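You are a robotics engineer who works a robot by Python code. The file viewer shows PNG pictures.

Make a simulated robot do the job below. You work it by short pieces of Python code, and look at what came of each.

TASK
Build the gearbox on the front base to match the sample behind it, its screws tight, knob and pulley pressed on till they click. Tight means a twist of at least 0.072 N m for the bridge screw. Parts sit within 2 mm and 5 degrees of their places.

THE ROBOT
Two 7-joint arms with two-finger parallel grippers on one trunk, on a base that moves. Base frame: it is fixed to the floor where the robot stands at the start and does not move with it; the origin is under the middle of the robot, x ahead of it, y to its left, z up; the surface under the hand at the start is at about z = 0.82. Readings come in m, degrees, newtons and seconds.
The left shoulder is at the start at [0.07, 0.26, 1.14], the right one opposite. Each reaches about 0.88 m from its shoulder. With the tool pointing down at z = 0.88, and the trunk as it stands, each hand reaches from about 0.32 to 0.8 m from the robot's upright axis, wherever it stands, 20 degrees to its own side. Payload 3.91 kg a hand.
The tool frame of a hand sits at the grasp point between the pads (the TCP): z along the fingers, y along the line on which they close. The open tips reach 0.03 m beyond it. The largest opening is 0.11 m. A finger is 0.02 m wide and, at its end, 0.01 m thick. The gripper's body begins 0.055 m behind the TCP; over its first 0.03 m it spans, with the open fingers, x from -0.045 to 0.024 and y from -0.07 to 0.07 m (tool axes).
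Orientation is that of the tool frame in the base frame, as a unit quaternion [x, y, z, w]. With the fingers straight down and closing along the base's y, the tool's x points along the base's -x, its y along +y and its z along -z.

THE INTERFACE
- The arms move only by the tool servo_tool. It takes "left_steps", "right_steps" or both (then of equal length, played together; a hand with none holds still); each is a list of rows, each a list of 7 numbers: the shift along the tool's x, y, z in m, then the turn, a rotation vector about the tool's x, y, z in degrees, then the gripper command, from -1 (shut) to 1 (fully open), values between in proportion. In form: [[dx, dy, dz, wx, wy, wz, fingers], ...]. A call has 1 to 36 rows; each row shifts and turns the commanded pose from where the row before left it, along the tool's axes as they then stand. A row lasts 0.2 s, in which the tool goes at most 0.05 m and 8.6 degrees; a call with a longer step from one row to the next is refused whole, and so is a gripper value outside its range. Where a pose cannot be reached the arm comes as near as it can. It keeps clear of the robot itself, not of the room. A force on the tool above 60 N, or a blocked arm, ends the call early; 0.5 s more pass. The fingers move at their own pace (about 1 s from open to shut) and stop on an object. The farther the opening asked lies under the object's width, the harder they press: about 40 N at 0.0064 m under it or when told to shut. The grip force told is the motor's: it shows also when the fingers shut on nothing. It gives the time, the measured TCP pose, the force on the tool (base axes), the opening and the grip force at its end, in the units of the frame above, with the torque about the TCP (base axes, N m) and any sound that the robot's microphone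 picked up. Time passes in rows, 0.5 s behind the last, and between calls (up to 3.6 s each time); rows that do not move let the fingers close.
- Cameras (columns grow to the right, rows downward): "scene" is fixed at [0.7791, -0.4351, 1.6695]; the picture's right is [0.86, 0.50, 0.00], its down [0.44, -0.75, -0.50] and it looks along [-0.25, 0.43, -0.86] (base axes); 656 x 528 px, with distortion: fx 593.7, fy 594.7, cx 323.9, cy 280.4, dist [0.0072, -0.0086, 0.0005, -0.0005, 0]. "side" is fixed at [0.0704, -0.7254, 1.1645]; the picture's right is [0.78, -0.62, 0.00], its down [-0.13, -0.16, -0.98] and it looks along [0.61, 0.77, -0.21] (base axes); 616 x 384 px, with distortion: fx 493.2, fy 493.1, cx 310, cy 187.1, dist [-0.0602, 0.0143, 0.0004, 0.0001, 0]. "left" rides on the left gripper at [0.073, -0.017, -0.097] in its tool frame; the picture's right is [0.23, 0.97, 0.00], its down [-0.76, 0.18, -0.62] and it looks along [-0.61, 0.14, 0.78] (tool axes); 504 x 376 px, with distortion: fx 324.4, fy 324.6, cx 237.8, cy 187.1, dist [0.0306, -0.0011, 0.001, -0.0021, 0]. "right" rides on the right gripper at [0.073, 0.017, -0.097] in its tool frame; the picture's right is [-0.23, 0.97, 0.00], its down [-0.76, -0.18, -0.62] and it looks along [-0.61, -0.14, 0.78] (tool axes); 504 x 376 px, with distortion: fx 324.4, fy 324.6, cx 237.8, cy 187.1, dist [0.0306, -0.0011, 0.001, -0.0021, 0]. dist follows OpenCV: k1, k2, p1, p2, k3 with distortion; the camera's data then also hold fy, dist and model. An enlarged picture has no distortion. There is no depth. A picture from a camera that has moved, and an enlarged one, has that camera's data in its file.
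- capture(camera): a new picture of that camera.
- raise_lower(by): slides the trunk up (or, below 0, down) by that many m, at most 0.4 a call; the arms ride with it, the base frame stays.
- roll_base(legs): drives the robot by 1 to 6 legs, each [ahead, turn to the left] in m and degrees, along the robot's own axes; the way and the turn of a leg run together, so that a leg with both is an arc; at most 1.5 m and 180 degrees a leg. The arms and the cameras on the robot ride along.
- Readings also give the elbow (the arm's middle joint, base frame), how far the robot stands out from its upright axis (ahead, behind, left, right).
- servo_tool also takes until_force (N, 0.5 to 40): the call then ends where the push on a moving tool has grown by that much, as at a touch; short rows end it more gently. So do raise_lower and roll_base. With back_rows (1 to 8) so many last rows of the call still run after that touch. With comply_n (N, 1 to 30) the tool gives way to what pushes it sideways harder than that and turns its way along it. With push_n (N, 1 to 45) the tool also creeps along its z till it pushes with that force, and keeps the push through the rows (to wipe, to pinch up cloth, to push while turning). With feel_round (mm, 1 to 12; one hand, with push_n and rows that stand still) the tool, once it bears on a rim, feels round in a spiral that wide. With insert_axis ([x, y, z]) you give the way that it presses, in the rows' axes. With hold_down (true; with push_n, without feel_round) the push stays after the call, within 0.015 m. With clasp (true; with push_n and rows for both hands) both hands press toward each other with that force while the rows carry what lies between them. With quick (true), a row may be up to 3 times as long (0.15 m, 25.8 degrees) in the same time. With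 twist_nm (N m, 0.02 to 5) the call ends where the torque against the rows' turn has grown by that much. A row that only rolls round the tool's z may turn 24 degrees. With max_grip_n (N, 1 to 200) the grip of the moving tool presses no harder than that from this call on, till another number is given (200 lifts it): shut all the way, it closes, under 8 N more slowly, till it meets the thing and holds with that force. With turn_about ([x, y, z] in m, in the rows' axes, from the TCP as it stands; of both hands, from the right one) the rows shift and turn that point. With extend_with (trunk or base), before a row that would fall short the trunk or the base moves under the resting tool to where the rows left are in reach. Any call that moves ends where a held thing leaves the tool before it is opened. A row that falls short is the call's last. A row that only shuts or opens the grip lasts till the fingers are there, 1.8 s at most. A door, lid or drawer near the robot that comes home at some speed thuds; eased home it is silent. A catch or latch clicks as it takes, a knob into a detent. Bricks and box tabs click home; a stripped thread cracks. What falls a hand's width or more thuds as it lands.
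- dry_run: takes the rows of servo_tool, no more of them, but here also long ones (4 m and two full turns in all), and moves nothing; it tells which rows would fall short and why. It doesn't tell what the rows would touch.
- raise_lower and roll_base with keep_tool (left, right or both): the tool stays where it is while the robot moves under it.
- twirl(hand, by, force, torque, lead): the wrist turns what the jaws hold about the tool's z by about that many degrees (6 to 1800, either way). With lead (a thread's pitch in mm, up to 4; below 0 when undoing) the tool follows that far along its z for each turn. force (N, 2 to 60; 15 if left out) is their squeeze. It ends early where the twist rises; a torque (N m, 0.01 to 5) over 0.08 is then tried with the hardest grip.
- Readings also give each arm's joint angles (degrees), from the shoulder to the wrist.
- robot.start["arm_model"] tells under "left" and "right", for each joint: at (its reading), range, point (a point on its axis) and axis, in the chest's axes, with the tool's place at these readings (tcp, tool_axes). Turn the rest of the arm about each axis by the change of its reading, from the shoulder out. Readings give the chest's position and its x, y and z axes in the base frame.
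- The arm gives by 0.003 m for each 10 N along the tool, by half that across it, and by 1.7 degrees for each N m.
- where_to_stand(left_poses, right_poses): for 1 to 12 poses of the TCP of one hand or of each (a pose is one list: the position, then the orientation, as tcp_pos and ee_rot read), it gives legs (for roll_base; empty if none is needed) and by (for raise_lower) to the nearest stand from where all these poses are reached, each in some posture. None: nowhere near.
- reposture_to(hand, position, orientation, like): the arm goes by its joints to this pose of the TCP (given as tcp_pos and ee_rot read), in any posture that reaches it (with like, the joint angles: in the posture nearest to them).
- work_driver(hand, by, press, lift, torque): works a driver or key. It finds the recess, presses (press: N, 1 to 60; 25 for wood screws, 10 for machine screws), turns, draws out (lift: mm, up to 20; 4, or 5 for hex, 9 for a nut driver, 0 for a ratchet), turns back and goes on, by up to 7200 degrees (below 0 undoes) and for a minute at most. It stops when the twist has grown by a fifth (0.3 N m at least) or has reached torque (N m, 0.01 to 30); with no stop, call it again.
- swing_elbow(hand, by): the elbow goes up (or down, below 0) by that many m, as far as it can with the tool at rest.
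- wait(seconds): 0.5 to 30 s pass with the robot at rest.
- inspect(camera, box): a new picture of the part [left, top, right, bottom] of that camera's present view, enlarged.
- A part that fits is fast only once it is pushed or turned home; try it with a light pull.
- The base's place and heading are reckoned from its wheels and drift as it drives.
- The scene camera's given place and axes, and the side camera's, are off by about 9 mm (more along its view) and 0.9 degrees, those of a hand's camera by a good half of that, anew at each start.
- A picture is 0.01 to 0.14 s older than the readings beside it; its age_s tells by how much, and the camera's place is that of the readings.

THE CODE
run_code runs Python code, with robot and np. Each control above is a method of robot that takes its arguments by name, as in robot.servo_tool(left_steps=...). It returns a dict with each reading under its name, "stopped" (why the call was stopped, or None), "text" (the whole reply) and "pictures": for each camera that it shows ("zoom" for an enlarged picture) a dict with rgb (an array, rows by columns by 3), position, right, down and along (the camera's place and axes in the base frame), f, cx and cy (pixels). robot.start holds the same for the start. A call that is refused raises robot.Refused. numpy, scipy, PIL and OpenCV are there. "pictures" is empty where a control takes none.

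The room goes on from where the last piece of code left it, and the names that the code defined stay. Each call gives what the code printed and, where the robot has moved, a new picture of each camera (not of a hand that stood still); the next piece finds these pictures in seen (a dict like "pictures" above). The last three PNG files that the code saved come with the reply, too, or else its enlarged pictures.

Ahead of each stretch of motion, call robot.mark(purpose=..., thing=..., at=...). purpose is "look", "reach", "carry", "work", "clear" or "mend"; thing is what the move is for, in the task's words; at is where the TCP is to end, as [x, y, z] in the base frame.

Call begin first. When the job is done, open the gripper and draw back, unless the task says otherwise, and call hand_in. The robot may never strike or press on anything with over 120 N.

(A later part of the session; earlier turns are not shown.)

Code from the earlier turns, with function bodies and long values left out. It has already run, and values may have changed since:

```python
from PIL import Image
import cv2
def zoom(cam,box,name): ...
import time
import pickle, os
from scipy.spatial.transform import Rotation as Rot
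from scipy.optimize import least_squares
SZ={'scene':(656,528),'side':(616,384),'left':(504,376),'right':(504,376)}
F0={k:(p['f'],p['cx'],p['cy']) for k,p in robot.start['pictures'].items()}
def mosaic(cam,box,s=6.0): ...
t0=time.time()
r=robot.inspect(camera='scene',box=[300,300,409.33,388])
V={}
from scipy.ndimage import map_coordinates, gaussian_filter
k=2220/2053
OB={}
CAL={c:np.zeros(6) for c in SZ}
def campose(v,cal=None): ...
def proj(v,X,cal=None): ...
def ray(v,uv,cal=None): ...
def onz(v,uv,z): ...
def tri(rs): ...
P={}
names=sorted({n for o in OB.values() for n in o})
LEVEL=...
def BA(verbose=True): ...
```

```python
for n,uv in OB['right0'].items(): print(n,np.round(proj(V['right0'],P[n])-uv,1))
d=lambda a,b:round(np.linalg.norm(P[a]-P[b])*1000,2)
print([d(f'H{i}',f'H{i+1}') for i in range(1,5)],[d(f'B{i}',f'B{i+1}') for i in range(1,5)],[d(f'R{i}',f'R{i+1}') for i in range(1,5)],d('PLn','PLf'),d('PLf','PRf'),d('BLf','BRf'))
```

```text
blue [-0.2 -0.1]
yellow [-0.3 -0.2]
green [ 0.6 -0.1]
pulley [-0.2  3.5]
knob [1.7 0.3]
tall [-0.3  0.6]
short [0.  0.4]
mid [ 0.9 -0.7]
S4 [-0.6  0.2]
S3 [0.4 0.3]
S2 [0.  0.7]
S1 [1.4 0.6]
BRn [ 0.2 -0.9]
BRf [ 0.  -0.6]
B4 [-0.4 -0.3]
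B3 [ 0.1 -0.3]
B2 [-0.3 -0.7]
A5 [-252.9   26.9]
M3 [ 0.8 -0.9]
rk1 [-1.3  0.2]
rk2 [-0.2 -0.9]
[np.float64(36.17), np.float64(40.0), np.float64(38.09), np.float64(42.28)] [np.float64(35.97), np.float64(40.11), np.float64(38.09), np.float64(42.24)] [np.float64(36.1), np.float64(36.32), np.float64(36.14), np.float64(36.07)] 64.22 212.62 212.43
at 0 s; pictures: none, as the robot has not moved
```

```python
OB['right0']['A3']=OB['right0'].pop('A5')
BA(False)
def Rz(yaw):  # tool pointing down, yaw 0 = start orientation, CCW positive seen from above
    return Rot.from_euler('z',yaw,degrees=True)*Rot.from_quat([0,1,0,0])
def pose(p,yaw): return [float(x) for x in p]+[float(x) for x in Rz(yaw).as_quat()]
for hand in('right','left'):
  for n,dz in(('A1',0.01),('A1',0.07),('A3',0.01),('A5',0.01),('A5',0.07),('S1',0.03),('S4',0.03),('H1',0.05),('H5',0.05),('PRn',0.04),('PLn',0.04)):
    out=[]
    for yaw in ((-5,85,-95) if hand=='right' else (-5,-95)):
        r=robot.where_to_stand(**{hand+'_poses':[pose(P[n]+[0,0,dz],yaw)]})
        out.append((yaw,r.get('legs'),r.get('by')))
    print(hand,n,dz,out)
print(r)
```

```text
right A1 0.01 [(-5, [[0.225, 0.0]], 0.0), (85, [[0.225, 0.0]], 0.0), (-95, [[0.225, 0.0]], 0.0)]
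right A1 0.07 [(-5, [[0.225, 0.0]], 0.0), (85, [[0.225, 0.0]], 0.0), (-95, [[0.225, 0.0]], 0.0)]
right A3 0.01 [(-5, [[0.0, 26.6], [0.1677, 0.0], [0.0, -26.6]], 0.0), (85, [[0.0, 26.6], [0.1677, 0.0], [0.0, -26.6]], 0.0), (-95, [[0.0, 26.6], [0.1677, 0.0], [0.0, -26.6]], 0.0)]
right A5 0.01 [(-5, [[0.15, 0.0]], 0.0), (85, [[0.15, 0.0]], 0.0), (-95, [[0.15, 0.0]], 0.0)]
right A5 0.07 [(-5, [[0.15, 0.0]], 0.0), (85, [[0.15, 0.0]], 0.0), (-95, [[0.15, 0.0]], 0.0)]
right S1 0.03 [(-5, [[0.15, 0.0]], 0.0), (85, [[0.15, 0.0]], 0.0), (-95, [[0.15, 0.0]], 0.0)]
right S4 0.03 [(-5, [[0.15, 0.0]], 0.0), (85, [[0.15, 0.0]], 0.0), (-95, [[0.15, 0.0]], 0.0)]
right H1 0.05 [(-5, [], 0.0), (85, [], 0.0), (-95, [], 0.0)]
right H5 0.05 [(-5, [], -0.1), (85, [], 0.0), (-95, [], 0.0)]
right PRn 0.04 [(-5, [], -0.1), (85, [], 0.0), (-95, [], 0.0)]
right PLn 0.04 [(-5, [], 0.0), (85, [], 0.0), (-95, [], 0.0)]
left A1 0.01 [(-5, [[0.0, -45.0], [0.2121, 0.0], [0.0, 45.0]], 0.0), (-95, [[0.0, -45.0], [0.2121, 0.0], [0.0, 45.0]], 0.0)]
left A1 0.07 [(-5, [[0.0, -45.0], [0.2121, 0.0], [0.0, 45.0]], 0.0), (-95, [[0.0, -45.0], [0.2121, 0.0], [0.0, 45.0]], 0.0)]
left A3 0.01 [(-5, [[0.0, -18.4], [0.2372, 0.0], [0.0, 18.4]], 0.0), (-95, [[0.0, -18.4], [0.2372, 0.0], [0.0, 18.4]], 0.0)]
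left A5 0.01 [(-5, [[0.0, -18.4], [0.2372, 0.0], [0.0, 18.4]], 0.0), (-95, [[0.0, -18.4], [0.2372, 0.0], [0.0, 18.4]], 0.0)]
left A5 0.07 [(-5, [[0.0, -18.4], [0.2372, 0.0], [0.0, 18.4]], 0.0), (-95, [[0.0, -18.4], [0.2372, 0.0], [0.0, 18.4]], 0.0)]
left S1 0.03 [(-5, [[0.0, -33.7], [0.2704, 0.0], [0.0, 33.7]], 0.0), (-95, [[0.0, -33.7], [0.2704, 0.0], [0.0, 33.7]], 0.0)]
left S4 0.03 [(-5, [[0.0, -45.0], [0.3182, 0.0], [0.0, 45.0]], 0.0), (-95, [[0.0, -45.0], [0.3182, 0.0], [0.0, 45.0]], 0.0)]
left H1 0.05 [(-5, [], 0.1), (-95, [], 0.0)]
left H5 0.05 [(-5, [[0.0, -15.0]], 0.0), (-95, [[0.0, -90.0], [0.075, 0.0], [0.0, 90.0]], 0.0)]
left PRn 0.04 [(-5, [[0.0, -90.0], [0.075, 0.0], [0.0, 90.0]], 0.1), (-95, [[0.0, -90.0], [0.075, 0.0], [0.0, 90.0]], 0.0)]
left PLn 0.04 [(-5, [], -0.1), (-95, [], 0.0)]
{'stopped': None, 'text': 'legs: []\nby: 0.0', 'legs': [], 'by': 0.0, 'pictures': {}}
at 0 s; pictures: scene, side
```

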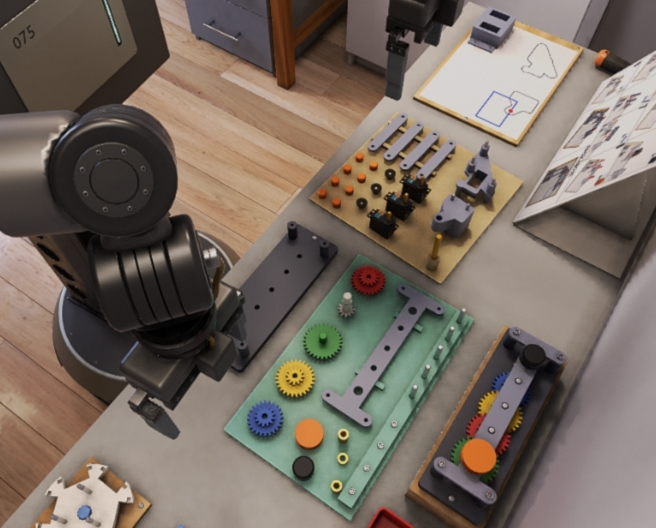

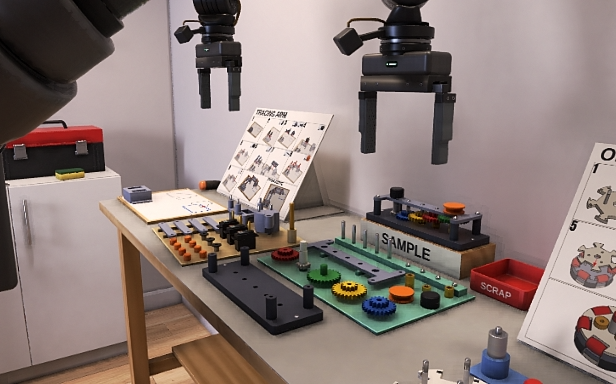

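```python
AM=robot.start['arm_model']
def fk(hand,q):
    m=AM[hand]; R=np.eye(3); t=np.zeros(3); pts=[]
    for i in range(7):
        a=np.array(m['axis'][i]); a=a/np.linalg.norm(a); p=np.array(m['point'][i])
        pts.append(R@p+t)
        Ri=Rot.from_rotvec(a*np.radians(q[i]-m['at'][i])).as_matrix()
        t=t+R@(p-Ri@p); R=R@Ri
    return R@np.array(m['tcp'])+t, R@np.array(m['tool_axes']).T, pts
def ik(hand,p,R,q0,marg=3):
    rg=np.array(AM[hand]['range'])
    def res(q):
        a,B,_=fk(hand,q)
        return np.concatenate([(a-p)*1000,np.degrees(Rot.from_matrix(B@R.T).as_rotvec())*3,(q-q0)*0.002])
    s=least_squares(res,np.clip(q0,rg[:,0]+marg+.1,rg[:,1]-marg-.1),bounds=(rg[:,0]+marg,rg[:,1]-marg),max_nfev=60)
    return s.x,np.linalg.norm(s.fun[:6])
q0=np.array(AM['right']['at'])
for e in (2,10,20,40,83,120,144):
    q=q0.copy();q[3]=e; _,_,pts=fk('right',q); print(e,np.linalg.norm(pts[5]-pts[1]))
allp=[pose(P[n]+[0,0,dz],85) for n,dz in (('A1',0.01),('A1',0.07),('A5',0.01),('S1',0.03),('S4',0.03),('H1',0.05),('H5',0.05),('PRn',0.04),('PLn',0.04),('PRn',0.1),('blue',0.02),('red',.02))]
print(robot.where_to_stand(right_poses=allp)['text'])
allp=[p[:3]+pose(p[:3],-5)[3:] for p in allp]
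print(robot.where_to_stand(right_poses=allp)['text'])
z=zoom('side',[0,190,310,384],'z1.png')
z=zoom('scene',[0,100,330,450],'z2.png')
for uv in [(0,712),(300,997),(150,853)]: print(onz(V['side0'],uv,0.823))
for uv in [(435*k,0),(80*k,400*k)]: print(onz(V['scene0'],uv,0.823))
```

```text
2 0.6248862755364627
10 0.6270362973868926
20 0.6256981151084527
40 0.6096950620888784
83 0.5186665204453081
120 0.3899476756373043
144 0.29271701691094254
legs: [[0.0, 33.7], [0.2704, 0.0], [0.0, -33.7]]
by: -0.3
legs: [[0.0, 56.3], [0.2704, 0.0], [0.0, -41.3]]
by: -0.3
[ 0.3958677  -0.02302213  0.823     ]
[ 0.38116078 -0.2026515   0.823     ]
[ 0.38816796 -0.12102402  0.823     ]
[0.4092716  0.08803896 0.823     ]
[ 0.39394451 -0.08955105  0.823     ]
at 0 s; pictures: scene, side, z1.png, z2.png
```

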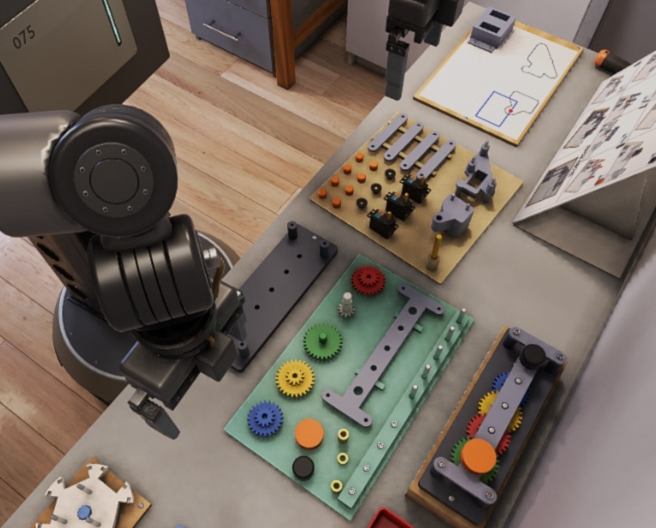

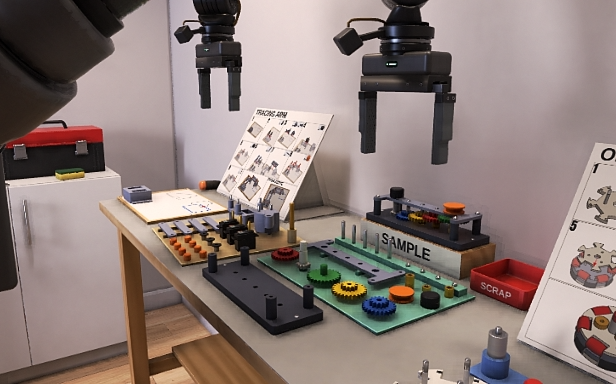

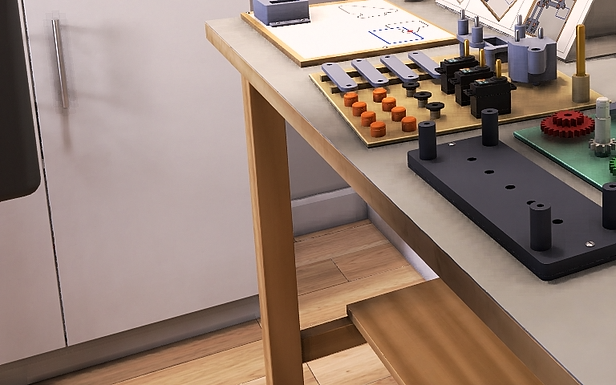

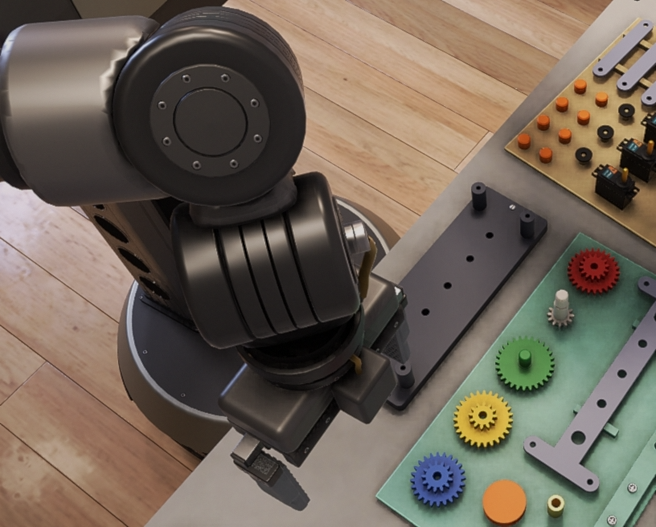

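```python
def tochest(stand,p,yaw):
    x,y,th,h=stand
    Rb=Rot.from_euler('z',th,degrees=True)
    return Rb.inv().apply(np.array(p)-[x,y,1.1394+h]),(Rb.inv()*Rz(yaw)).as_matrix()
rg=np.array(AM['right']['range'])
def ikm(p,R,q0):
    mid=rg.mean(1);half=(rg[:,1]-rg[:,0])/2
    def res(q):
        a,B,_=fk('right',q)
        mg=half-np.abs(q-mid)
        return np.concatenate([(a-p)*1000,np.degrees(Rot.from_matrix(B@R.T).as_rotvec())*3,np.maximum(0,30-mg)**2*0.0005,(q-q0)*0.001])
    s=least_squares(res,q0,max_nfev=40)
    return s.x,np.linalg.norm(s.fun[:6]),(half-np.abs(s.x-mid)).min()
tests=[('A1',[.761,.016,.89],-5),('S4',[.734,-.287,.87],-5),('H1',[.485,0,.89],-5),('H5',[.471,-.157,.87],-5),('H5h',[.471,-.157,.95],-5),('PRn',[.437,-.183,.91],40),('PLn',[.456,.028,.91],40),('H3',[.478,-.077,.91],85)]
for stand in [(0.2,0,0,0.2),(0.1,0.02,25,0.15),(0.05,0.01,35,0.15),(0,0,45,0.15),(0.0,0,50,0.05),(0.06,0.02,40,0.22)]:
    print(stand)
    for n,p,yaw in tests:
        q,e,m=ikm(*tochest(stand,p,yaw),np.array([80,30,-80,80,-40,40,100.]))
        print('  ',n,np.round(q),round(e,1),round(m))
```

```text
(0.2, 0, 0, 0.2)
   A1 [  76.  -12. -110.   45.  -69.    2.  154.] 0.0 11
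   S4 [  79.   31. -114.   81.  -59.   -5.  146.] 0.0 25
   H1 [  63.   -4. -103.  110.  -90.  -29.  212.] 0.1 -40
   H5 [  66.   18. -115.  128.  -78.  -38.  206.] 0.1 -34
   H5h [  98.   -2. -144.  140.  -43.  -32.  219.] 0.2 -47
   PRn [  82.    7. -138.  141.  -60.  -42.  176.] 0.0 -4
   PLn [  75.  -15. -115.  113.  -77.  -22.  179.] 0.0 -7
   H3 [  83.   -3. -126.  126.  -64.  -26.  130.] 0.0 18
(0.1, 0.02, 25, 0.15)
   A1 [  82.   28. -103.   69.  -71.   -1.  162.] 0.0 10
   S4 [  84.   66. -116.   87.  -59.   -1.  142.] 0.0 25
   H1 [  78.   26. -109.  130.  -78.  -23.  223.] 0.2 -51
   H5 [  81.   49. -130.  140.  -60.  -38.  203.] 0.2 -31
   H5h [ 112.   30. -167.  150.  -28.  -36.  204.] 0.1 -32
   PRn [ 197.  144. -196.  164. -142.   -5.  169.] 0.4 -58
   PLn [  93.   12. -126.  133.  -61.  -21.  190.] 0.0 -18
   H3 [  91.   31. -129.  141.  -63.  -28.  133.] 0.0 3
(0.05, 0.01, 35, 0.15)
   A1 [  82.   39. -105.   67.  -69.    2.  159.] 0.0 13
   S4 [  79.   76. -110.   81.  -59.    2.  136.] 0.0 25
   H1 [  78.   41. -108.  130.  -76.  -23.  218.] 0.2 -46
   H5 [  87.   63. -137.  138.  -52.  -36.  192.] 0.1 -20
   H5h [ 74.  71. -96. 152. -84. -21. 210.] 0.2 -38
   PRn [ 184.  129. -187.  157. -126.  -15.  161.] 0.3 -42
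   PLn [  94.   27. -128.  134.  -60.  -22.  185.] 0.0 -13
   H3 [  91.   49. -128.  140.  -64.  -27.  125.] 0.0 4
(0, 0, 45, 0.15)
   A1 [  83.   50. -109.   63.  -66.    7.  155.] 0.0 17
   S4 [ 66.  84. -99.  72. -58.   7. 130.] 0.0 26
   H1 [  73.   57. -101.  129.  -75.  -23.  210.] 0.1 -38
   H5 [ 164.  121. -175.  135. -104.  -30.  182.] 0.1 -28
   H5h [ 103.   89. -128.  146.  -75.  -20.  195.] 0.1 -23
   PRn [ 51.  90. -92. 145. -63. -33. 142.] 0.0 -1
   PLn [  93.   45. -127.  134.  -62.  -22.  177.] 0.0 -5
   H3 [  91.   68. -126.  138.  -65.  -25.  114.] 0.0 6
(0.0, 0, 50, 0.05)
   A1 [  95.   63. -106.   75.  -79.    5.  158.] 0.0 5
   S4 [ 25. 101. -56.  83. -61.  13. 134.] 0.0 23
   H1 [ 119.   58. -142.  144.  -61.  -12.  221.] 0.2 -49
   H5 [-11. 111. -38. 148. -42. -24. 186.] 0.1 -14
   H5h [-28. 146. -56. 152.   7. -14. 172.] 0.0 -8
   PRn [ -1. 120. -54. 155. -33. -26. 135.] 0.1 -11
   PLn [ 121.   47. -143.  147.  -56.  -11.  187.] 0.0 -15
   H3 [ 205.  116. -183.  160. -121.   13.  128.] 0.3 -37
(0.06, 0.02, 40, 0.22)
   A1 [ 68.  47. -94.  68. -66.  -6. 155.] 0.0 17
   S4 [ 184.  130. -155.   61.  -92.  -48.   99.] 0.0 -14
   H1 [ 51.  48. -87. 125. -82. -36. 208.] 0.1 -36
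   H5 [ 162.  137. -177.  128. -107.  -46.  172.] 0.1 -30
   H5h [ 171.  127. -182.  147. -116.  -28.  196.] 0.3 -35
   PRn [ 155.  130. -177.  142. -107.  -41.  138.] 0.2 -30
   PLn [-88. 159.  28. 130. -35. -33. 181.] 0.0 -22
   H3 [  71.   57. -122.  134.  -59.  -39.  114.] 0.0 10
at 0 s; pictures: none, as the robot has not moved
```

```python
tests=[('A1',[.761,.016,.88],85),('A1h',[.761,.016,.95],85),('S4',[.734,-.287,.87],0),('S1',[.744,-.179,.87],0),('H1',[.485,0,.89],85),('H5',[.471,-.157,.87],85),('H5h',[.471,-.157,.95],85),('PRn',[.437,-.183,.93],100),('PLn',[.456,.028,.93],100),('H3',[.478,-.077,.91],85)]
for stand in [(0.19,0,0,0.2),(0.09,0.015,22,0.2),(0.07,0.015,26,0.2),(0.0,0.0,40,0.17),(0,0,42,0.22),(0.04,0.01,35,0.24)]:
    print(stand)
    for n,p,yaw in tests:
        q,e,m=ikm(*tochest(stand,p,yaw),np.array([80,30,-100,90,-60,0,100.]))
        print('  ',n,np.round(q),round(e,1),round(m))
```

```text
(0.19, 0, 0, 0.2)
   A1 [  77.  -15. -119.   40.  -63.   10.   66.] 0.0 8
   A1h [  87.  -12. -119.   55.  -64.   14.   76.] 0.0 11
   S4 [  79.   30. -115.   79.  -58.   -4.  140.] 0.0 26
   S1 [  78.   17. -114.   73.  -61.   -3.  148.] 0.0 23
   H1 [  78.  -10. -121.  111.  -66.  -21.  125.] 0.0 13
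   H5 [  75.   14. -127.  127.  -64.  -36.  114.] 0.0 17
   H5h [  89.    9. -129.  139.  -63.  -29.  129.] 0.0 5
   PRn [  83.   10. -133.  143.  -66.  -38.  118.] 0.0 1
   PLn [  82.  -16. -117.  115.  -70.  -17.  120.] 0.0 7
   H3 [  83.   -2. -126.  125.  -64.  -25.  128.] 0.0 19
(0.09, 0.015, 22, 0.2)
   A1 [  80.   16. -120.   54.  -58.   11.   71.] 0.0 26
   A1h [  90.   19. -122.   65.  -60.   13.   77.] 0.0 24
   S4 [  73.   57. -107.   75.  -58.   -1.  131.] 0.0 26
   S1 [  76.   44. -111.   74.  -58.   -1.  143.] 0.0 26
   H1 [  81.   19. -123.  118.  -61.  -24.  123.] 0.0 23
   H5 [  71.   47. -121.  129.  -60.  -37.  102.] 0.0 15
   H5h [  88.   45. -128.  141.  -64.  -31.  116.] 0.0 3
   PRn [  81.   48. -130.  144.  -64.  -40.  101.] 0.0 0
   PLn [  88.   11. -124.  124.  -62.  -21.  121.] 0.0 20
   H3 [  82.   31. -125.  130.  -62.  -29.  121.] 0.0 14
(0.07, 0.015, 26, 0.2)
   A1 [  80.   21. -120.   54.  -57.   11.   70.] 0.0 27
   A1h [  90.   24. -122.   65.  -60.   13.   75.] 0.0 24
   S4 [  73.   60. -108.   73.  -56.    1.  130.] 0.0 28
   S1 [  75.   49. -109.   72.  -58.   -0.  141.] 0.0 26
   H1 [  81.   25. -123.  119.  -61.  -24.  121.] 0.0 23
   H5 [  69.   54. -119.  128.  -58.  -37.   98.] 0.0 16
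   H5h [  88.   53. -128.  141.  -64.  -30.  112.] 0.0 3
   PRn [  80.   56. -128.  143.  -63.  -39.   96.] 0.0 1
   PLn [  88.   17. -124.  125.  -62.  -21.  119.] 0.0 19
   H3 [  82.   37. -124.  130.  -62.  -29.  118.] 0.0 14
(0.0, 0.0, 40, 0.17)
   A1 [  83.   38. -120.   54.  -58.   15.   66.] 0.0 26
   A1h [  93.   41. -124.   63.  -62.   16.   70.] 0.0 22
   S4 [  70.   75. -105.   67.  -57.    8.  125.] 0.0 27
   S1 [  77.   64. -110.   68.  -58.    6.  137.] 0.0 26
   H1 [  85.   47. -122.  123.  -61.  -21.  117.] 0.0 21
   H5 [  67.   75. -112.  129.  -57.  -31.   91.] 0.0 15
   H5h [  97.   78. -127.  141.  -68.  -23.  103.] 0.0 3
   PRn [  87.   81. -125.  144.  -65.  -31.   86.] 0.0 0
   PLn [  92.   39. -124.  130.  -62.  -19.  115.] 0.0 14
   H3 [  87.   60. -124.  132.  -62.  -25.  112.] 0.0 12
(0, 0, 42, 0.22)
   A1 [  76.   38. -119.   48.  -53.   15.   65.] 0.0 28
   A1h [  86.   43. -121.   60.  -59.   14.   68.] 0.0 25
   S4 [ 197.  134. -142.   43.  -83.  -68.   71.] 0.0 -27
   S1 [ 63.  64. -99.  62. -55.   4. 132.] 0.0 29
   H1 [  75.   49. -118.  117.  -58.  -26.  110.] 0.0 26
   H5 [  59.   74. -114.  122.  -44.  -33.   83.] 0.0 22
   H5h [  79.   79. -120.  135.  -60.  -29.   95.] 0.0 9
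   PRn [  56.   82. -105.  136.  -55.  -36.   75.] 0.0 8
   PLn [  83.   42. -123.  125.  -61.  -25.  110.] 0.0 19
   H3 [  73.   62. -117.  126.  -58.  -30.  104.] 0.0 18
(0.04, 0.01, 35, 0.24)
   A1 [  75.   30. -119.   50.  -53.   12.   67.] 0.0 28
   A1h [  84.   35. -120.   63.  -58.   10.   72.] 0.0 26
   S4 [ 200.  142. -144.   49.  -84.  -75.   71.] 0.0 -30
   S1 [  69.   56. -111.   66.  -50.    3.  139.] 0.0 33
   H1 [  73.   38. -119.  115.  -58.  -29.  113.] 0.0 26
   H5 [  58.   64. -114.  122.  -46.  -38.   85.] 0.0 22
   H5h [  75.   67. -121.  135.  -59.  -34.   99.] 0.0 9
   PRn [  66.   70. -121.  136.  -53.  -42.   79.] 0.0 8
   PLn [  80.   30. -123.  122.  -61.  -27.  113.] 0.0 22
   H3 [  72.   51. -119.  125.  -58.  -33.  107.] 0.0 19
at 0 s; pictures: none, as the robot has not moved
```

```python
V['rfA']=mosaic('right',[0,135,135,300],5)
V['rfB']=mosaic('right',[345,80,504,240],5)
V['sfing']=mosaic('side',[345,70,470,175],6)
for n in('rfA','rfB','sfing'): Image.fromarray(V[n]['rgb']).save(n+'.png')
```

```text
at 0 s; pictures: rfA.png, rfB.png, sfing.png
```

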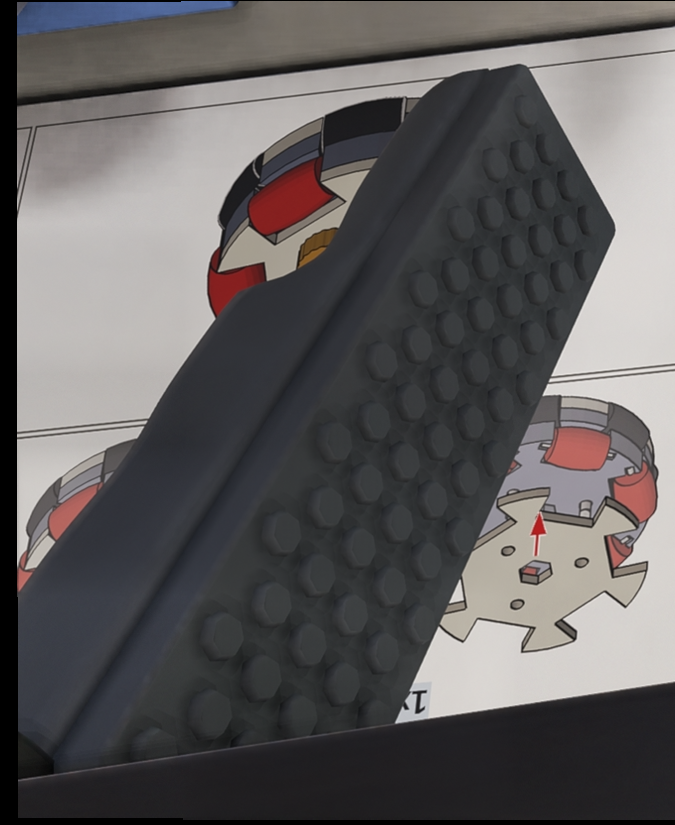

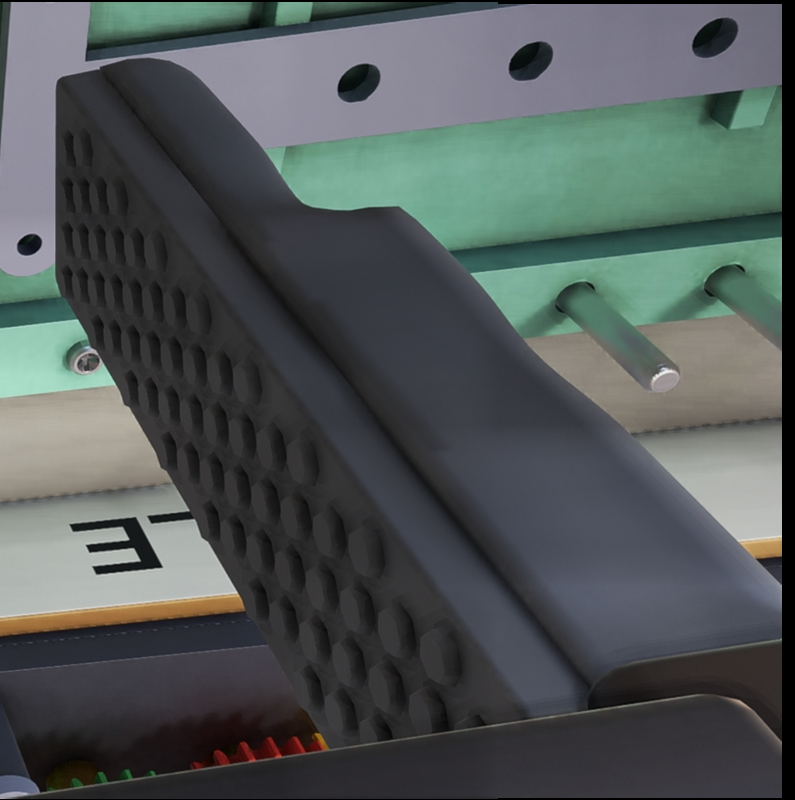

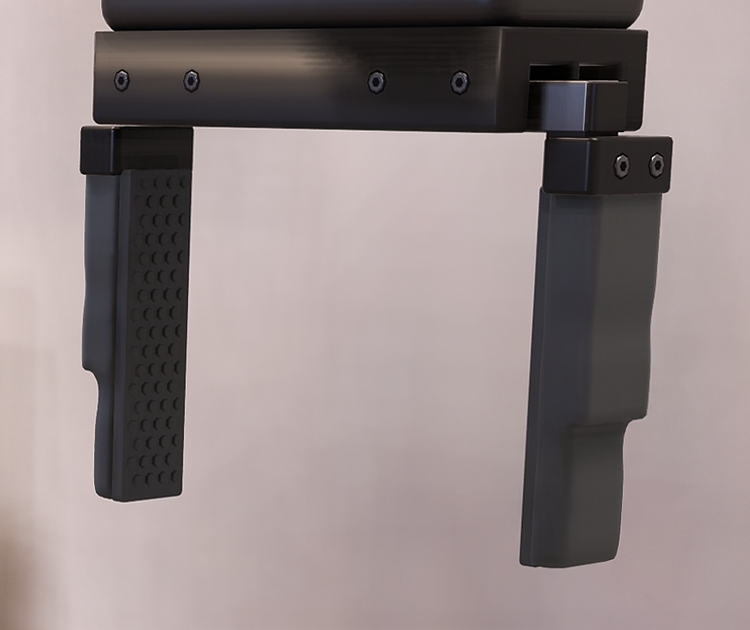

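```python
def relrow(p0,R0,p1,R1,g):
    return [float(x) for x in R0.inv().apply(np.array(p1)-p0)]+[float(x) for x in (R0.inv()*R1).as_rotvec(degrees=True)]+[float(g)]
S=robot.start
stand=(0,0,40,0.2)
p0=np.array(S['right_tcp_pos']);R0=Rot.from_quat(S['right_ee_rot'])
seq=[([.629,.129,1.099],40),([.761,.016,.95],85),([.761,.016,.88],85),([.761,.016,.95],85),([.485,0,.95],85),([.485,0,.88],85),([.471,-.157,.95],85),([.471,-.157,.865],85),([.471,-.157,.95],85),([.734,-.287,.92],0),([.734,-.287,.865],0),([.734,-.287,.93],0),([.437,-.183,.94],85),([.437,-.183,.90],85),([.437,-.183,.90],0),([.456,.028,.93],85),([.456,.028,.90],140)]
rows=[]
for p,yaw in seq:
    a,B=tochest(stand,p,yaw); a=a+[0,0,1.1394]; B=Rot.from_matrix(B)
    rows.append(relrow(p0,R0,a,B,1)); p0,R0=a,B
r=robot.dry_run(right_steps=rows); print(r['text'])
```

```text
every row is in reach
at 0 s; pictures: scene, side
```

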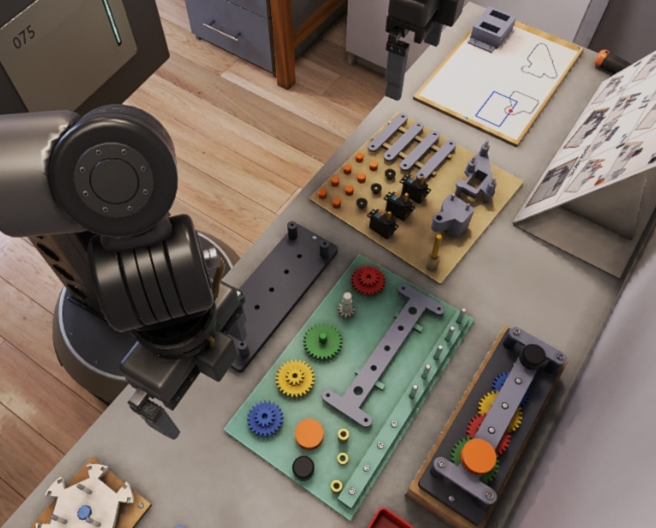

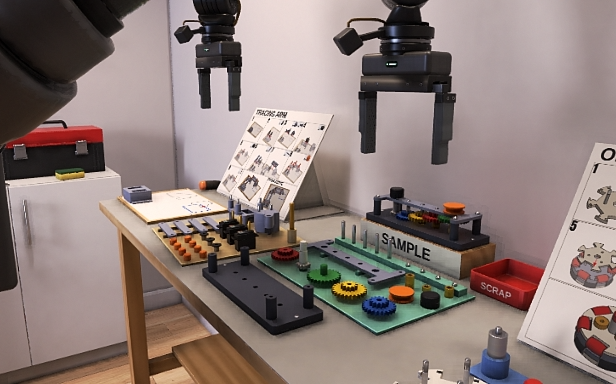

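```python
robot.mark(purpose='reach',thing='axle',at=[0.748,-0.128,0.89])
r=robot.raise_lower(by=0.2,keep_tool='right'); print(r['text'])
if not r['stopped']:
    r=robot.roll_base(legs=[[0,40]],keep_tool='right'); print(r['text'])
S=r
```

```text
time: 3.6
left_tcp_pos: [0.568, 0.1843, 1.3397]
left_ee_rot: [0.0, 1.0, 0.0, 0.0]
left_contact_force: [-0.4, -0.2, 0.2]
left_ft_torque: [-0.02, 0.0, -0.02]
left_gripper_width: 0.1103
left_grip_force: 0.1
left_joint angles: [132.6, 12.8, -120.2, 76.2, -83.8, 44.3, 144.5]
left_elbow: [0.3558, 0.3144, 1.5827]
right_tcp_pos: [0.5647, -0.3053, 1.0989]
right_ee_rot: [0.0, 1.0, 0.0, 0.0]
right_contact_force: [1.1, -1.4, -1.2]
right_ft_torque: [0.0, -0.01, -0.01]
right_gripper_width: 0.1101
right_grip_force: 0.1
right_joint angles: [110.6, 33.2, -123.2, 92.8, -67.7, 16.1, 147.7]
right_elbow: [0.3854, -0.4466, 1.4403]
trunk travel left (down, up): [-0.85, 0.09]
robot x, y, heading: [-0.0009, -0.0012, -0.1]
stands out: [0.621, 0.284, 0.399, 0.529]
chest position: [0.0004, -0.0007, 1.3386]
chest axes: [[1.0, 0.0, -0.0003], [0.0, 1.0, 0.0001], [0.0003, -0.0001, 1.0]]
time: 7.8
left_tcp_pos: [0.4506, 0.3907, 1.3385]
left_ee_rot: [-0.198, 0.98, 0.001, -0.002]
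left_contact_force: [0.1, 0.7, 0.0]
left_ft_torque: [-0.01, 0.0, -0.01]
left_gripper_width: 0.1103
left_grip_force: 0.0
left_joint angles: [132.1, 12.9, -119.7, 76.3, -84.3, 43.8, 144.4]
left_elbow: [0.2069, 0.4325, 1.58]
right_tcp_pos: [0.5609, -0.3123, 1.1004]
right_ee_rot: [0.006, 1.0, 0.0, 0.0]
right_contact_force: [-0.1, -0.8, 0.6]
right_ft_torque: [-0.01, 0.0, 0.02]
right_gripper_width: 0.1101
right_grip_force: 0.1
right_joint angles: [124.2, 73.3, -128.9, 115.0, -80.9, 6.0, 152.4]
right_elbow: [0.4146, -0.4939, 1.4012]
trunk travel left (down, up): [-0.852, 0.088]
robot x, y, heading: [-0.0021, 0.0018, 22.7]
stands out: [0.621, 0.284, 0.4, 0.693]
chest position: [0.0007, 0.0005, 1.3418]
chest axes: [[0.9214, 0.3887, -0.0003], [-0.3887, 0.9214, 0.0003], [0.0003, -0.0002, 1.0]]
cut short: leg 1
at 8 s; pictures: scene, right, left, side
```

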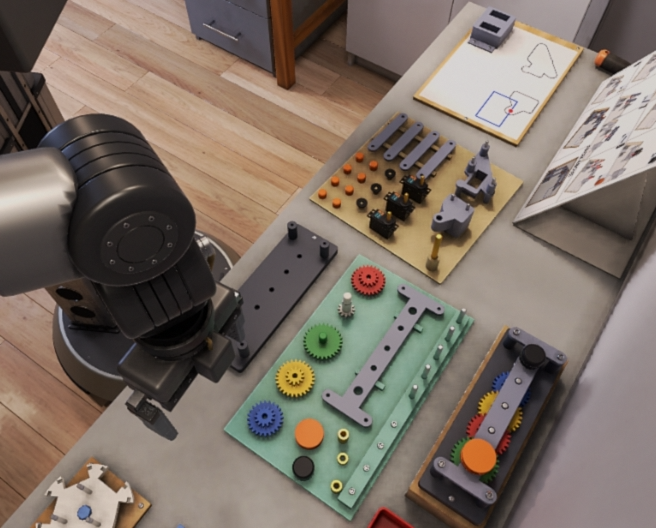

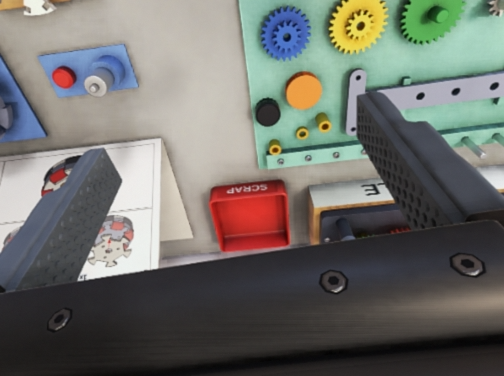

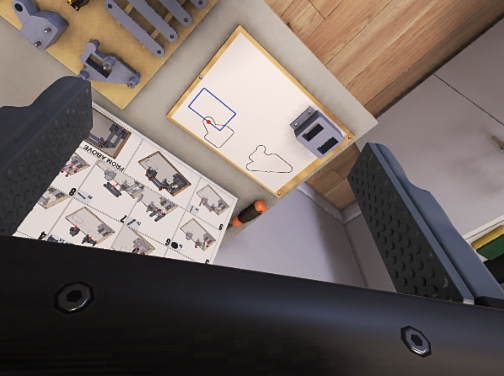

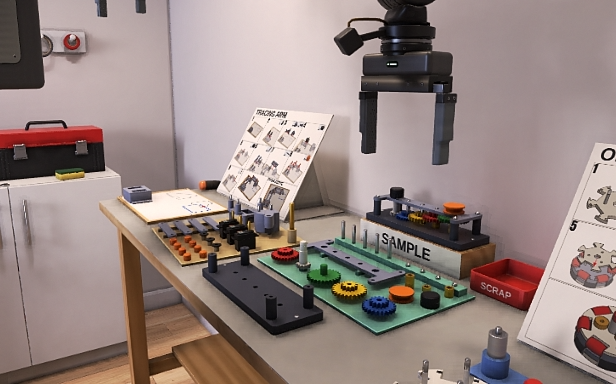

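```python
print(r['stopped'])
robot.mark(purpose='reach',thing='axle',at=[0.748,-0.128,0.89])
r=robot.roll_base(legs=[[0,17]]); print(r['text'])
S=r
```

```text
None
time: 9.4
left_tcp_pos: [0.3218, 0.5004, 1.3407]
left_ee_rot: [-0.336, 0.942, 0.001, -0.002]
left_contact_force: [-0.4, -0.1, 0.8]
left_ft_torque: [0.03, 0.02, 0.01]
left_gripper_width: 0.1103
left_grip_force: 0.0
left_joint angles: [132.2, 13.0, -119.6, 76.4, -84.4, 43.8, 144.3]
left_elbow: [0.0737, 0.4748, 1.5805]
right_tcp_pos: [0.6269, -0.1408, 1.0992]
right_ee_rot: [-0.139, 0.99, 0.0, -0.001]
right_contact_force: [0.5, -0.3, 0.4]
right_ft_torque: [-0.01, -0.01, 0.01]
right_gripper_width: 0.1101
right_grip_force: 0.0
right_joint angles: [124.1, 73.3, -128.8, 114.9, -80.9, 6.0, 152.3]
right_elbow: [0.5392, -0.3578, 1.4017]
trunk travel left (down, up): [-0.852, 0.088]
robot x, y, heading: [-0.0016, -0.0032, 39.2]
stands out: [0.621, 0.284, 0.399, 0.694]
chest position: [0.0013, -0.0002, 1.3421]
chest axes: [[0.7726, 0.6349, 0.0], [-0.6349, 0.7726, 0.0013], [0.0008, -0.001, 1.0]]
at 9 s; pictures: scene, right, left, side
```

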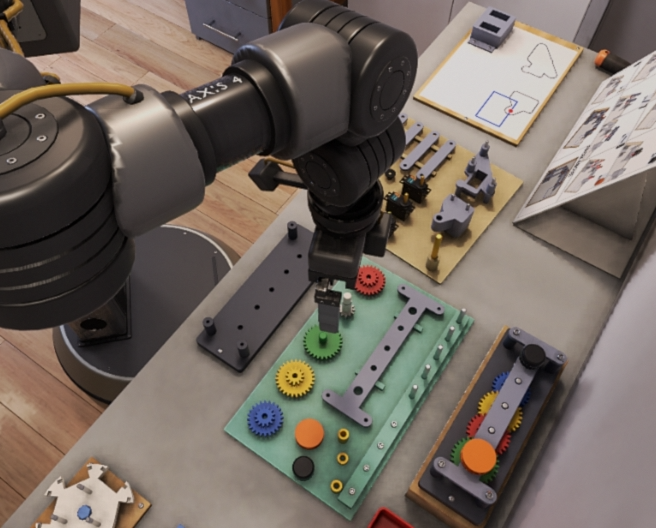

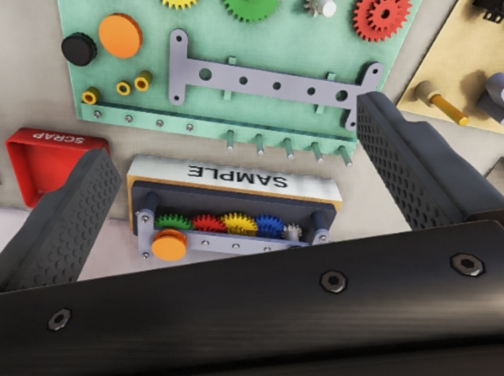

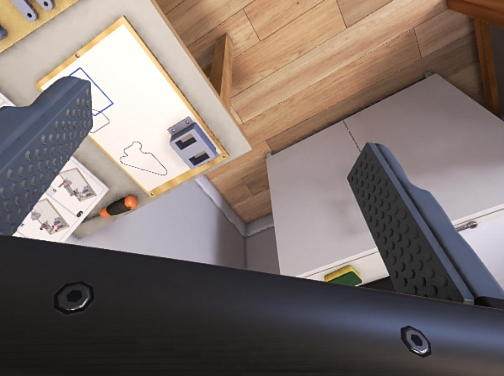

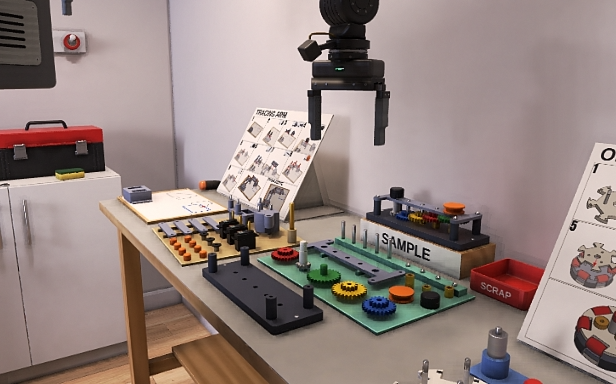

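```python
def hv(name,box,s=4,cam='right'):
    v=mosaic(cam,box,s)
    v['tcp']=np.array(S['right_tcp_pos']); v['q']=np.array(S['right_ee_rot']); v['w']=S['right_gripper_width']; v['epoch']=1
    V[name]=v; return v
def save(v,name): Image.fromarray(v['rgb'] if isinstance(v,dict) else v).save(name)
hv('r1',[55,0,420,265],4)
V['scene1']=mosaic('scene',[190,215,345,378],6)
def sample(v,X):
    uv=proj(v,X).astype(np.float32)
    return cv2.remap(v['rgb'],uv[...,0],uv[...,1],cv2.INTER_LINEAR,borderMode=cv2.BORDER_REPLICATE).astype(np.float32)
def rect(v,X,half,res=0.0001):
    n=int(half/res); g=np.arange(-n,n+1)*res
    # picture: up = +x, left = +y
    G=np.stack([X[0]-g[:,None]+0*g[None,:],X[1]-g[None,:]+0*g[:,None],np.full((2*n+1,2*n+1),X[2])],-1)
    return sample(v,G)
def coarse(v,X,r,search):
    res=0.0001; im=rect(v,X,r+search+0.001,res)
    im=np.sqrt(cv2.GaussianBlur(im,(0,0),1.5)+4)
    n=int(r/res)+4; yy,xx=np.mgrid[-n:n+1,-n:n+1]; rr=np.hypot(xx,yy)+1e-6
    ring=np.exp(-((rr-r/res)/2.0)**2).astype(np.float32)
    sc=0
    for c in range(3):
        gx=cv2.Sobel(im[...,c],cv2.CV_32F,1,0); gy=cv2.Sobel(im[...,c],cv2.CV_32F,0,1)
        m=np.hypot(gx,gy)+0.3
        a=(gx*gx-gy*gy)/m**1.5; b=2*gx*gy/m**1.5
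        sc=sc+cv2.matchTemplate(a,(ring*(xx*xx-yy*yy)/rr**2).astype(np.float32),cv2.TM_CCORR)+cv2.matchTemplate(b,(ring*2*xx*yy/rr**2).astype(np.float32),cv2.TM_CCORR)
    i,j=np.unravel_index(sc.argmax(),sc.shape); c=(sc.shape[0]-1)/2
    return X+np.array([-(i-c)*res,-(j-c)*res,0])
def fitcirc(v,X,r,search=0.0015,band=0.0005,arc=None,fixr=False):
    X=np.array(X,float)
    if search>0: X=coarse(v,X,r,search)
    th=np.radians(np.arange(0,360,4) if arc is None else np.arange(arc[0],arc[1],2))
    r0=r
    for it in range(3):
        rs=r+np.linspace(-band,band,41)
        G=X+np.stack([np.cos(th)[:,None]*rs,np.sin(th)[:,None]*rs,0*th[:,None]*rs],-1)
        im=gaussian_filter(sample(v,G),(0.7,2.0,0))
        g=np.linalg.norm(np.gradient(im,axis=1),axis=2); j=g[:,2:-2].argmax(1)+2; w=g[np.arange(len(th)),j]
        pts=G[np.arange(len(th)),j,:2]; w=np.sqrt(np.minimum(w/np.percentile(w,70),1))
        s=least_squares(lambda x:np.append(w*(np.linalg.norm(pts-x[:2],axis=1)-x[2])*1e4,(x[2]-r0)*(1e6 if fixr else 0)),[X[0],X[1],r],loss='cauchy',f_scale=0.7,x_scale=1e-4)
        X[:2]=s.x[:2]; r=s.x[2]
    return X,r,np.median(np.abs(s.fun))/10
RAD={**{f'H{i}':.0042 for i in range(1,6)},**{n:.002 for n in('PLn','PLf','PRn','PRf')},**{n:.0027 for n in('BLn','BLf','BRn','BRf')},'B1':.0065,'B5':.0065,'B2':.0045,'B3':.0045,'B4':.0045,
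 'red':.0042,'yellow':.0042,'blue':.0042,'tall':.0072,'short':.0072,'mid':.0072,'pulley':.02}
for n,r_ in RAD.items():
    X,rr,e=fitcirc(V['scene1' if n[0] in 'HP' else 'scene0'],P[n],r_); print(n,np.round((X-P[n])*1000,2),round(rr*1000,2),round(e,3))
save(V['scene1'],'z1.png');save(V['r1'],'z2.png')
```

```text
H1 [-0.01 -0.03  0.  ] 4.29 0.028
H2 [-0.04  0.09  0.  ] 4.31 0.029
H3 [-0.11 -0.03  0.  ] 4.31 0.021
H4 [-0.06 -0.15  0.  ] 4.32 0.026
H5 [-0.09 -0.02  0.  ] 4.32 0.026
PLn [-0.29  0.17  0.  ] 2.67 0.023
PLf [-1.55 -1.55  0.  ] 2.09 0.156
PRn [-0.83 -0.87  0.  ] 2.68 0.022
PRf [-0.06 -0.1   0.  ] 2.71 0.03
BLn [0.05 0.06 0.  ] 2.97 0.024
BLf [-0.05  0.24  0.  ] 2.97 0.029
BRn [-0.09 -0.14  0.  ] 3.02 0.022
BRf [-0.08 -0.04  0.  ] 3.01 0.025
B1 [0.02 0.07 0.  ] 6.98 0.032
B5 [ 0.04 -0.07  0.  ] 7.02 0.031
B2 [ 0.02 -0.09  0.  ] 4.72 0.027
B3 [-0.16 -0.08  0.  ] 4.71 0.027
B4 [-0.05 -0.12  0.  ] 4.71 0.023
red [0.08 0.11 0.  ] 4.19 0.019
yellow [-0.05 -0.15  0.  ] 4.19 0.021
blue [ 0.03 -0.19  0.  ] 4.19 0.016
tall [ 0.09 -0.16  0.  ] 7.28 0.021
short [ 0.04 -0.09  0.  ] 7.3 0.017
mid [ 0.24 -0.09  0.  ] 7.29 0.019
pulley [-0.11 -0.09  0.  ] 20.04 0.023
at 9 s; pictures: z1.png, z2.png
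```

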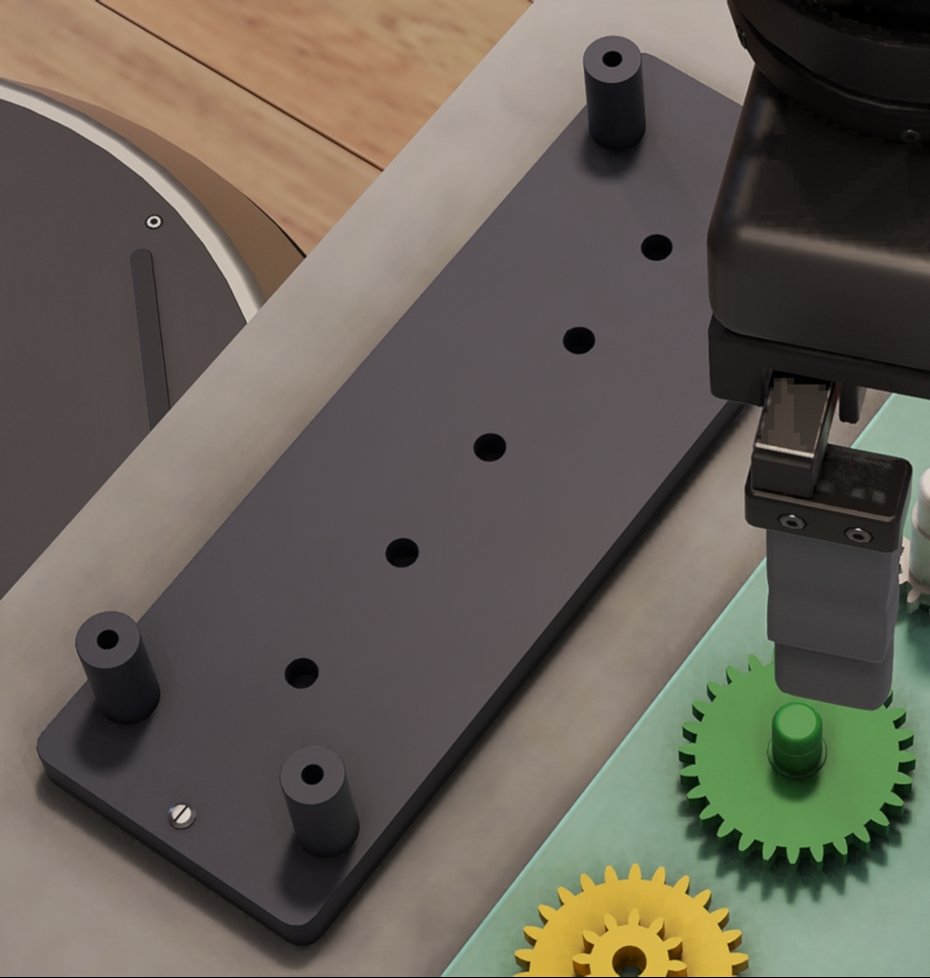

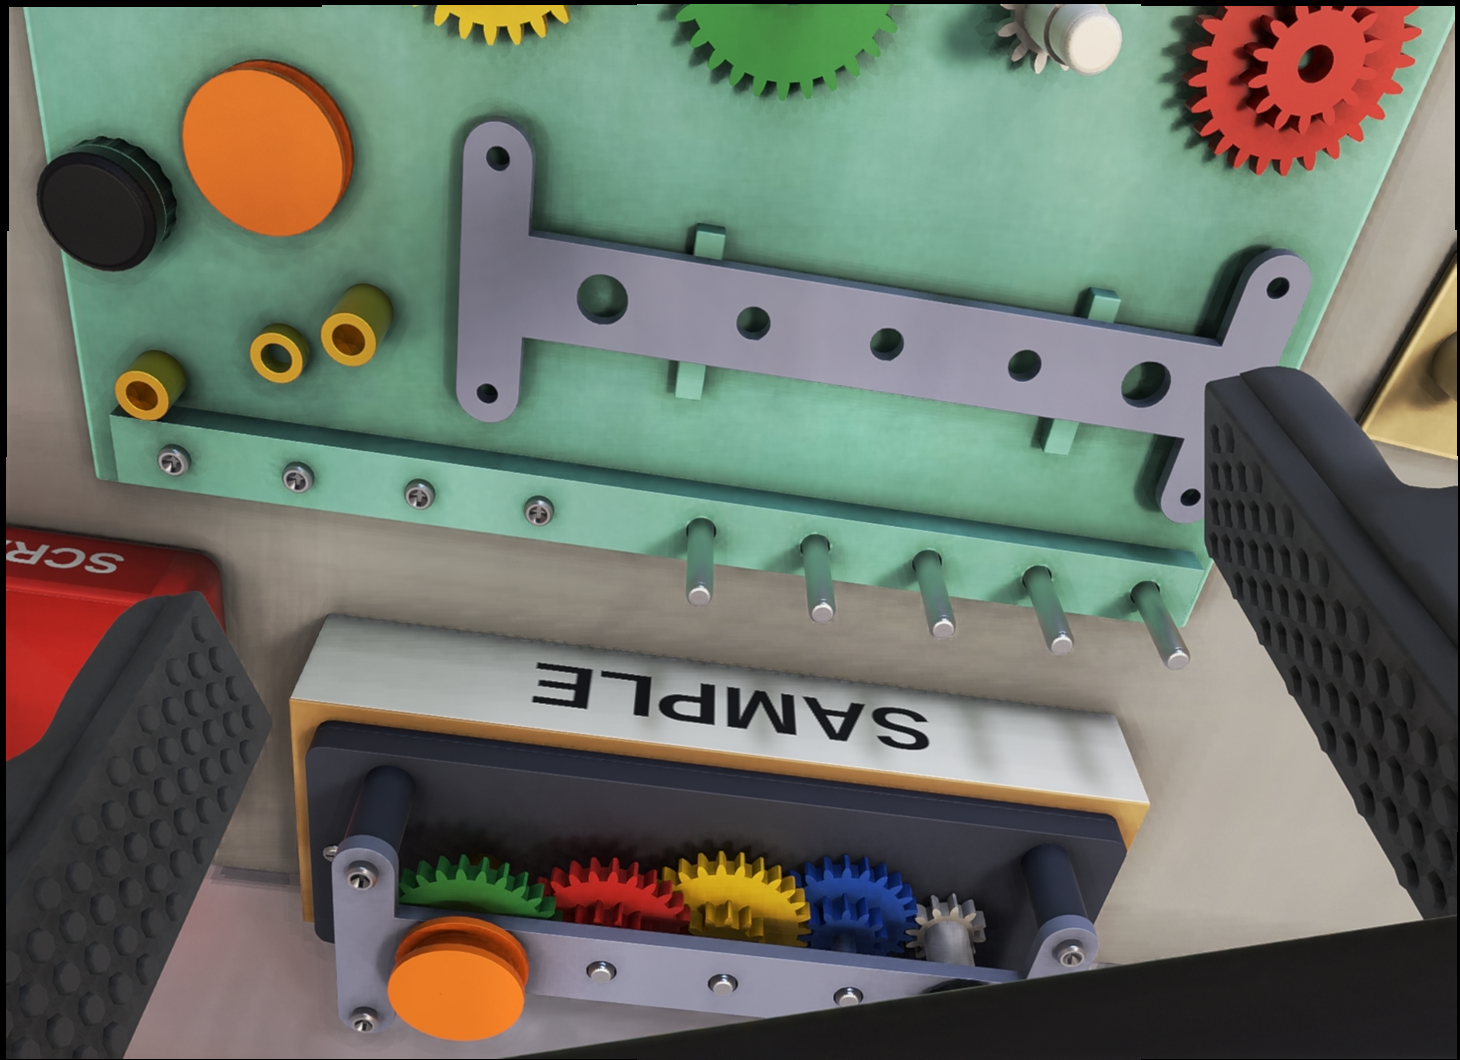

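```python
def G(w): return float(np.clip(2*w/0.11-1,-1,1))
def cur(): return np.array(S['right_tcp_pos']),Rot.from_quat(S['right_ee_rot'])
def yawof(R): 
    x=R.apply([-1,0,0]); return np.degrees(np.arctan2(x[1],x[0]))
LOG=[]
def brief(r):
    p,R=np.array(r['right_tcp_pos']),Rot.from_quat(r['right_ee_rot'])
    tl=np.degrees(R.apply([0,0,1])[:2])
    extra=[l for l in r['text'].split('\n') if not l.startswith(('time','left_','right_','trunk t','robot x','stands','chest'))]
    print('t',r['time'],'p',np.round(p*1000,1),'yaw %.2f'%yawof(R),'tilt',np.round(tl,2),'F',r['right_contact_force'],'T',r['right_ft_torque'],'w %.1f'%(r['right_gripper_width']*1000),'gf',r['right_grip_force'],'stopped',r['stopped'],extra)
def servo(rows,**kw):
    global S
    r=robot.servo_tool(right_steps=rows,**kw); S=r; LOG.append((rows,kw,{k:v for k,v in r.items() if k!='pictures'})); brief(r); return r
def path(wps,g0,g1,v=0.035,wv=7.5,start=None,nmin=2,gspan=(0,1),blend=0.012):
    # wps: list of (pos,yaw or Rot); smooth rows through them
    p0,R0=start or cur()
    ps=[p0]+[np.array(p,float) for p,_ in wps]; Rs=[R0]+[(y if isinstance(y,Rot) else Rz(y)) for _,y in wps]
    rv=[np.zeros(3)]
    for a,b in zip(Rs[:-1],Rs[1:]): rv.append(rv[-1]+(b*a.inv()).as_rotvec(degrees=True))
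    L=[max(np.linalg.norm(b-a)/v,np.linalg.norm(d-c)/wv,1e-3) for a,b,c,d in zip(ps[:-1],ps[1:],rv[:-1],rv[1:])]
    T=np.concatenate([[0],np.cumsum(L)])
    n=max(nmin,int(np.ceil(T[-1]))+(2 if T[-1]>1.5 else 0))
    sp=np.ones(n)
    if n>=5: sp[0]=.35;sp[1]=.75;sp[-1]=.25;sp[-2]=.65
    elif n>=3: sp[0]=.6;sp[-1]=.4
    ts=np.cumsum(sp)/sp.sum()*T[-1]
    rows=[];pa,Ra=p0,R0
    for i,t in enumerate(ts):
        p=np.array([np.interp(t,T,np.array(ps)[:,k]) for k in range(3)])
        w=np.array([np.interp(t,T,np.array(rv)[:,k]) for k in range(3)])
        R=Rs[-1] if i==n-1 else Rot.from_rotvec(w,degrees=True)*R0
        u=np.clip(((i+1)/n-gspan[0])/(gspan[1]-gspan[0]),0,1)
        rows.append(relrow(pa,Ra,p,R,g0+(g1-g0)*u)); pa,Ra=p,R
    return rows
S['r1_readings']=None
robot.mark(purpose='reach',thing='axle',at=[0.748,-0.128,0.89])
rows=path([([0.690,-0.140,1.03],55)],1,G(0.065))
r=servo(rows); print(S['right_joint angles'],S['chest position'])
hv('r2',[60,0,440,250],4); save(V['r2'],'z1.png')
```

```text
t 11.5 p [ 689.9 -139.2 1028.8] yaw 54.77 tilt [-0.1  -0.05] F [-0.5, 0.8, 0.1] T [0.01, -0.01, 0.0] w 64.7 gf 0.1 stopped None ["right joints allow a turn about the tool's z of: [70.0, -270.0]"]
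[109.6, 68.2, -128.8, 96.3, -68.8, 5.0, 101.2] [0.0005, -0.0006, 1.3416]
at 11 s; pictures: scene, right, side, z1.png
```

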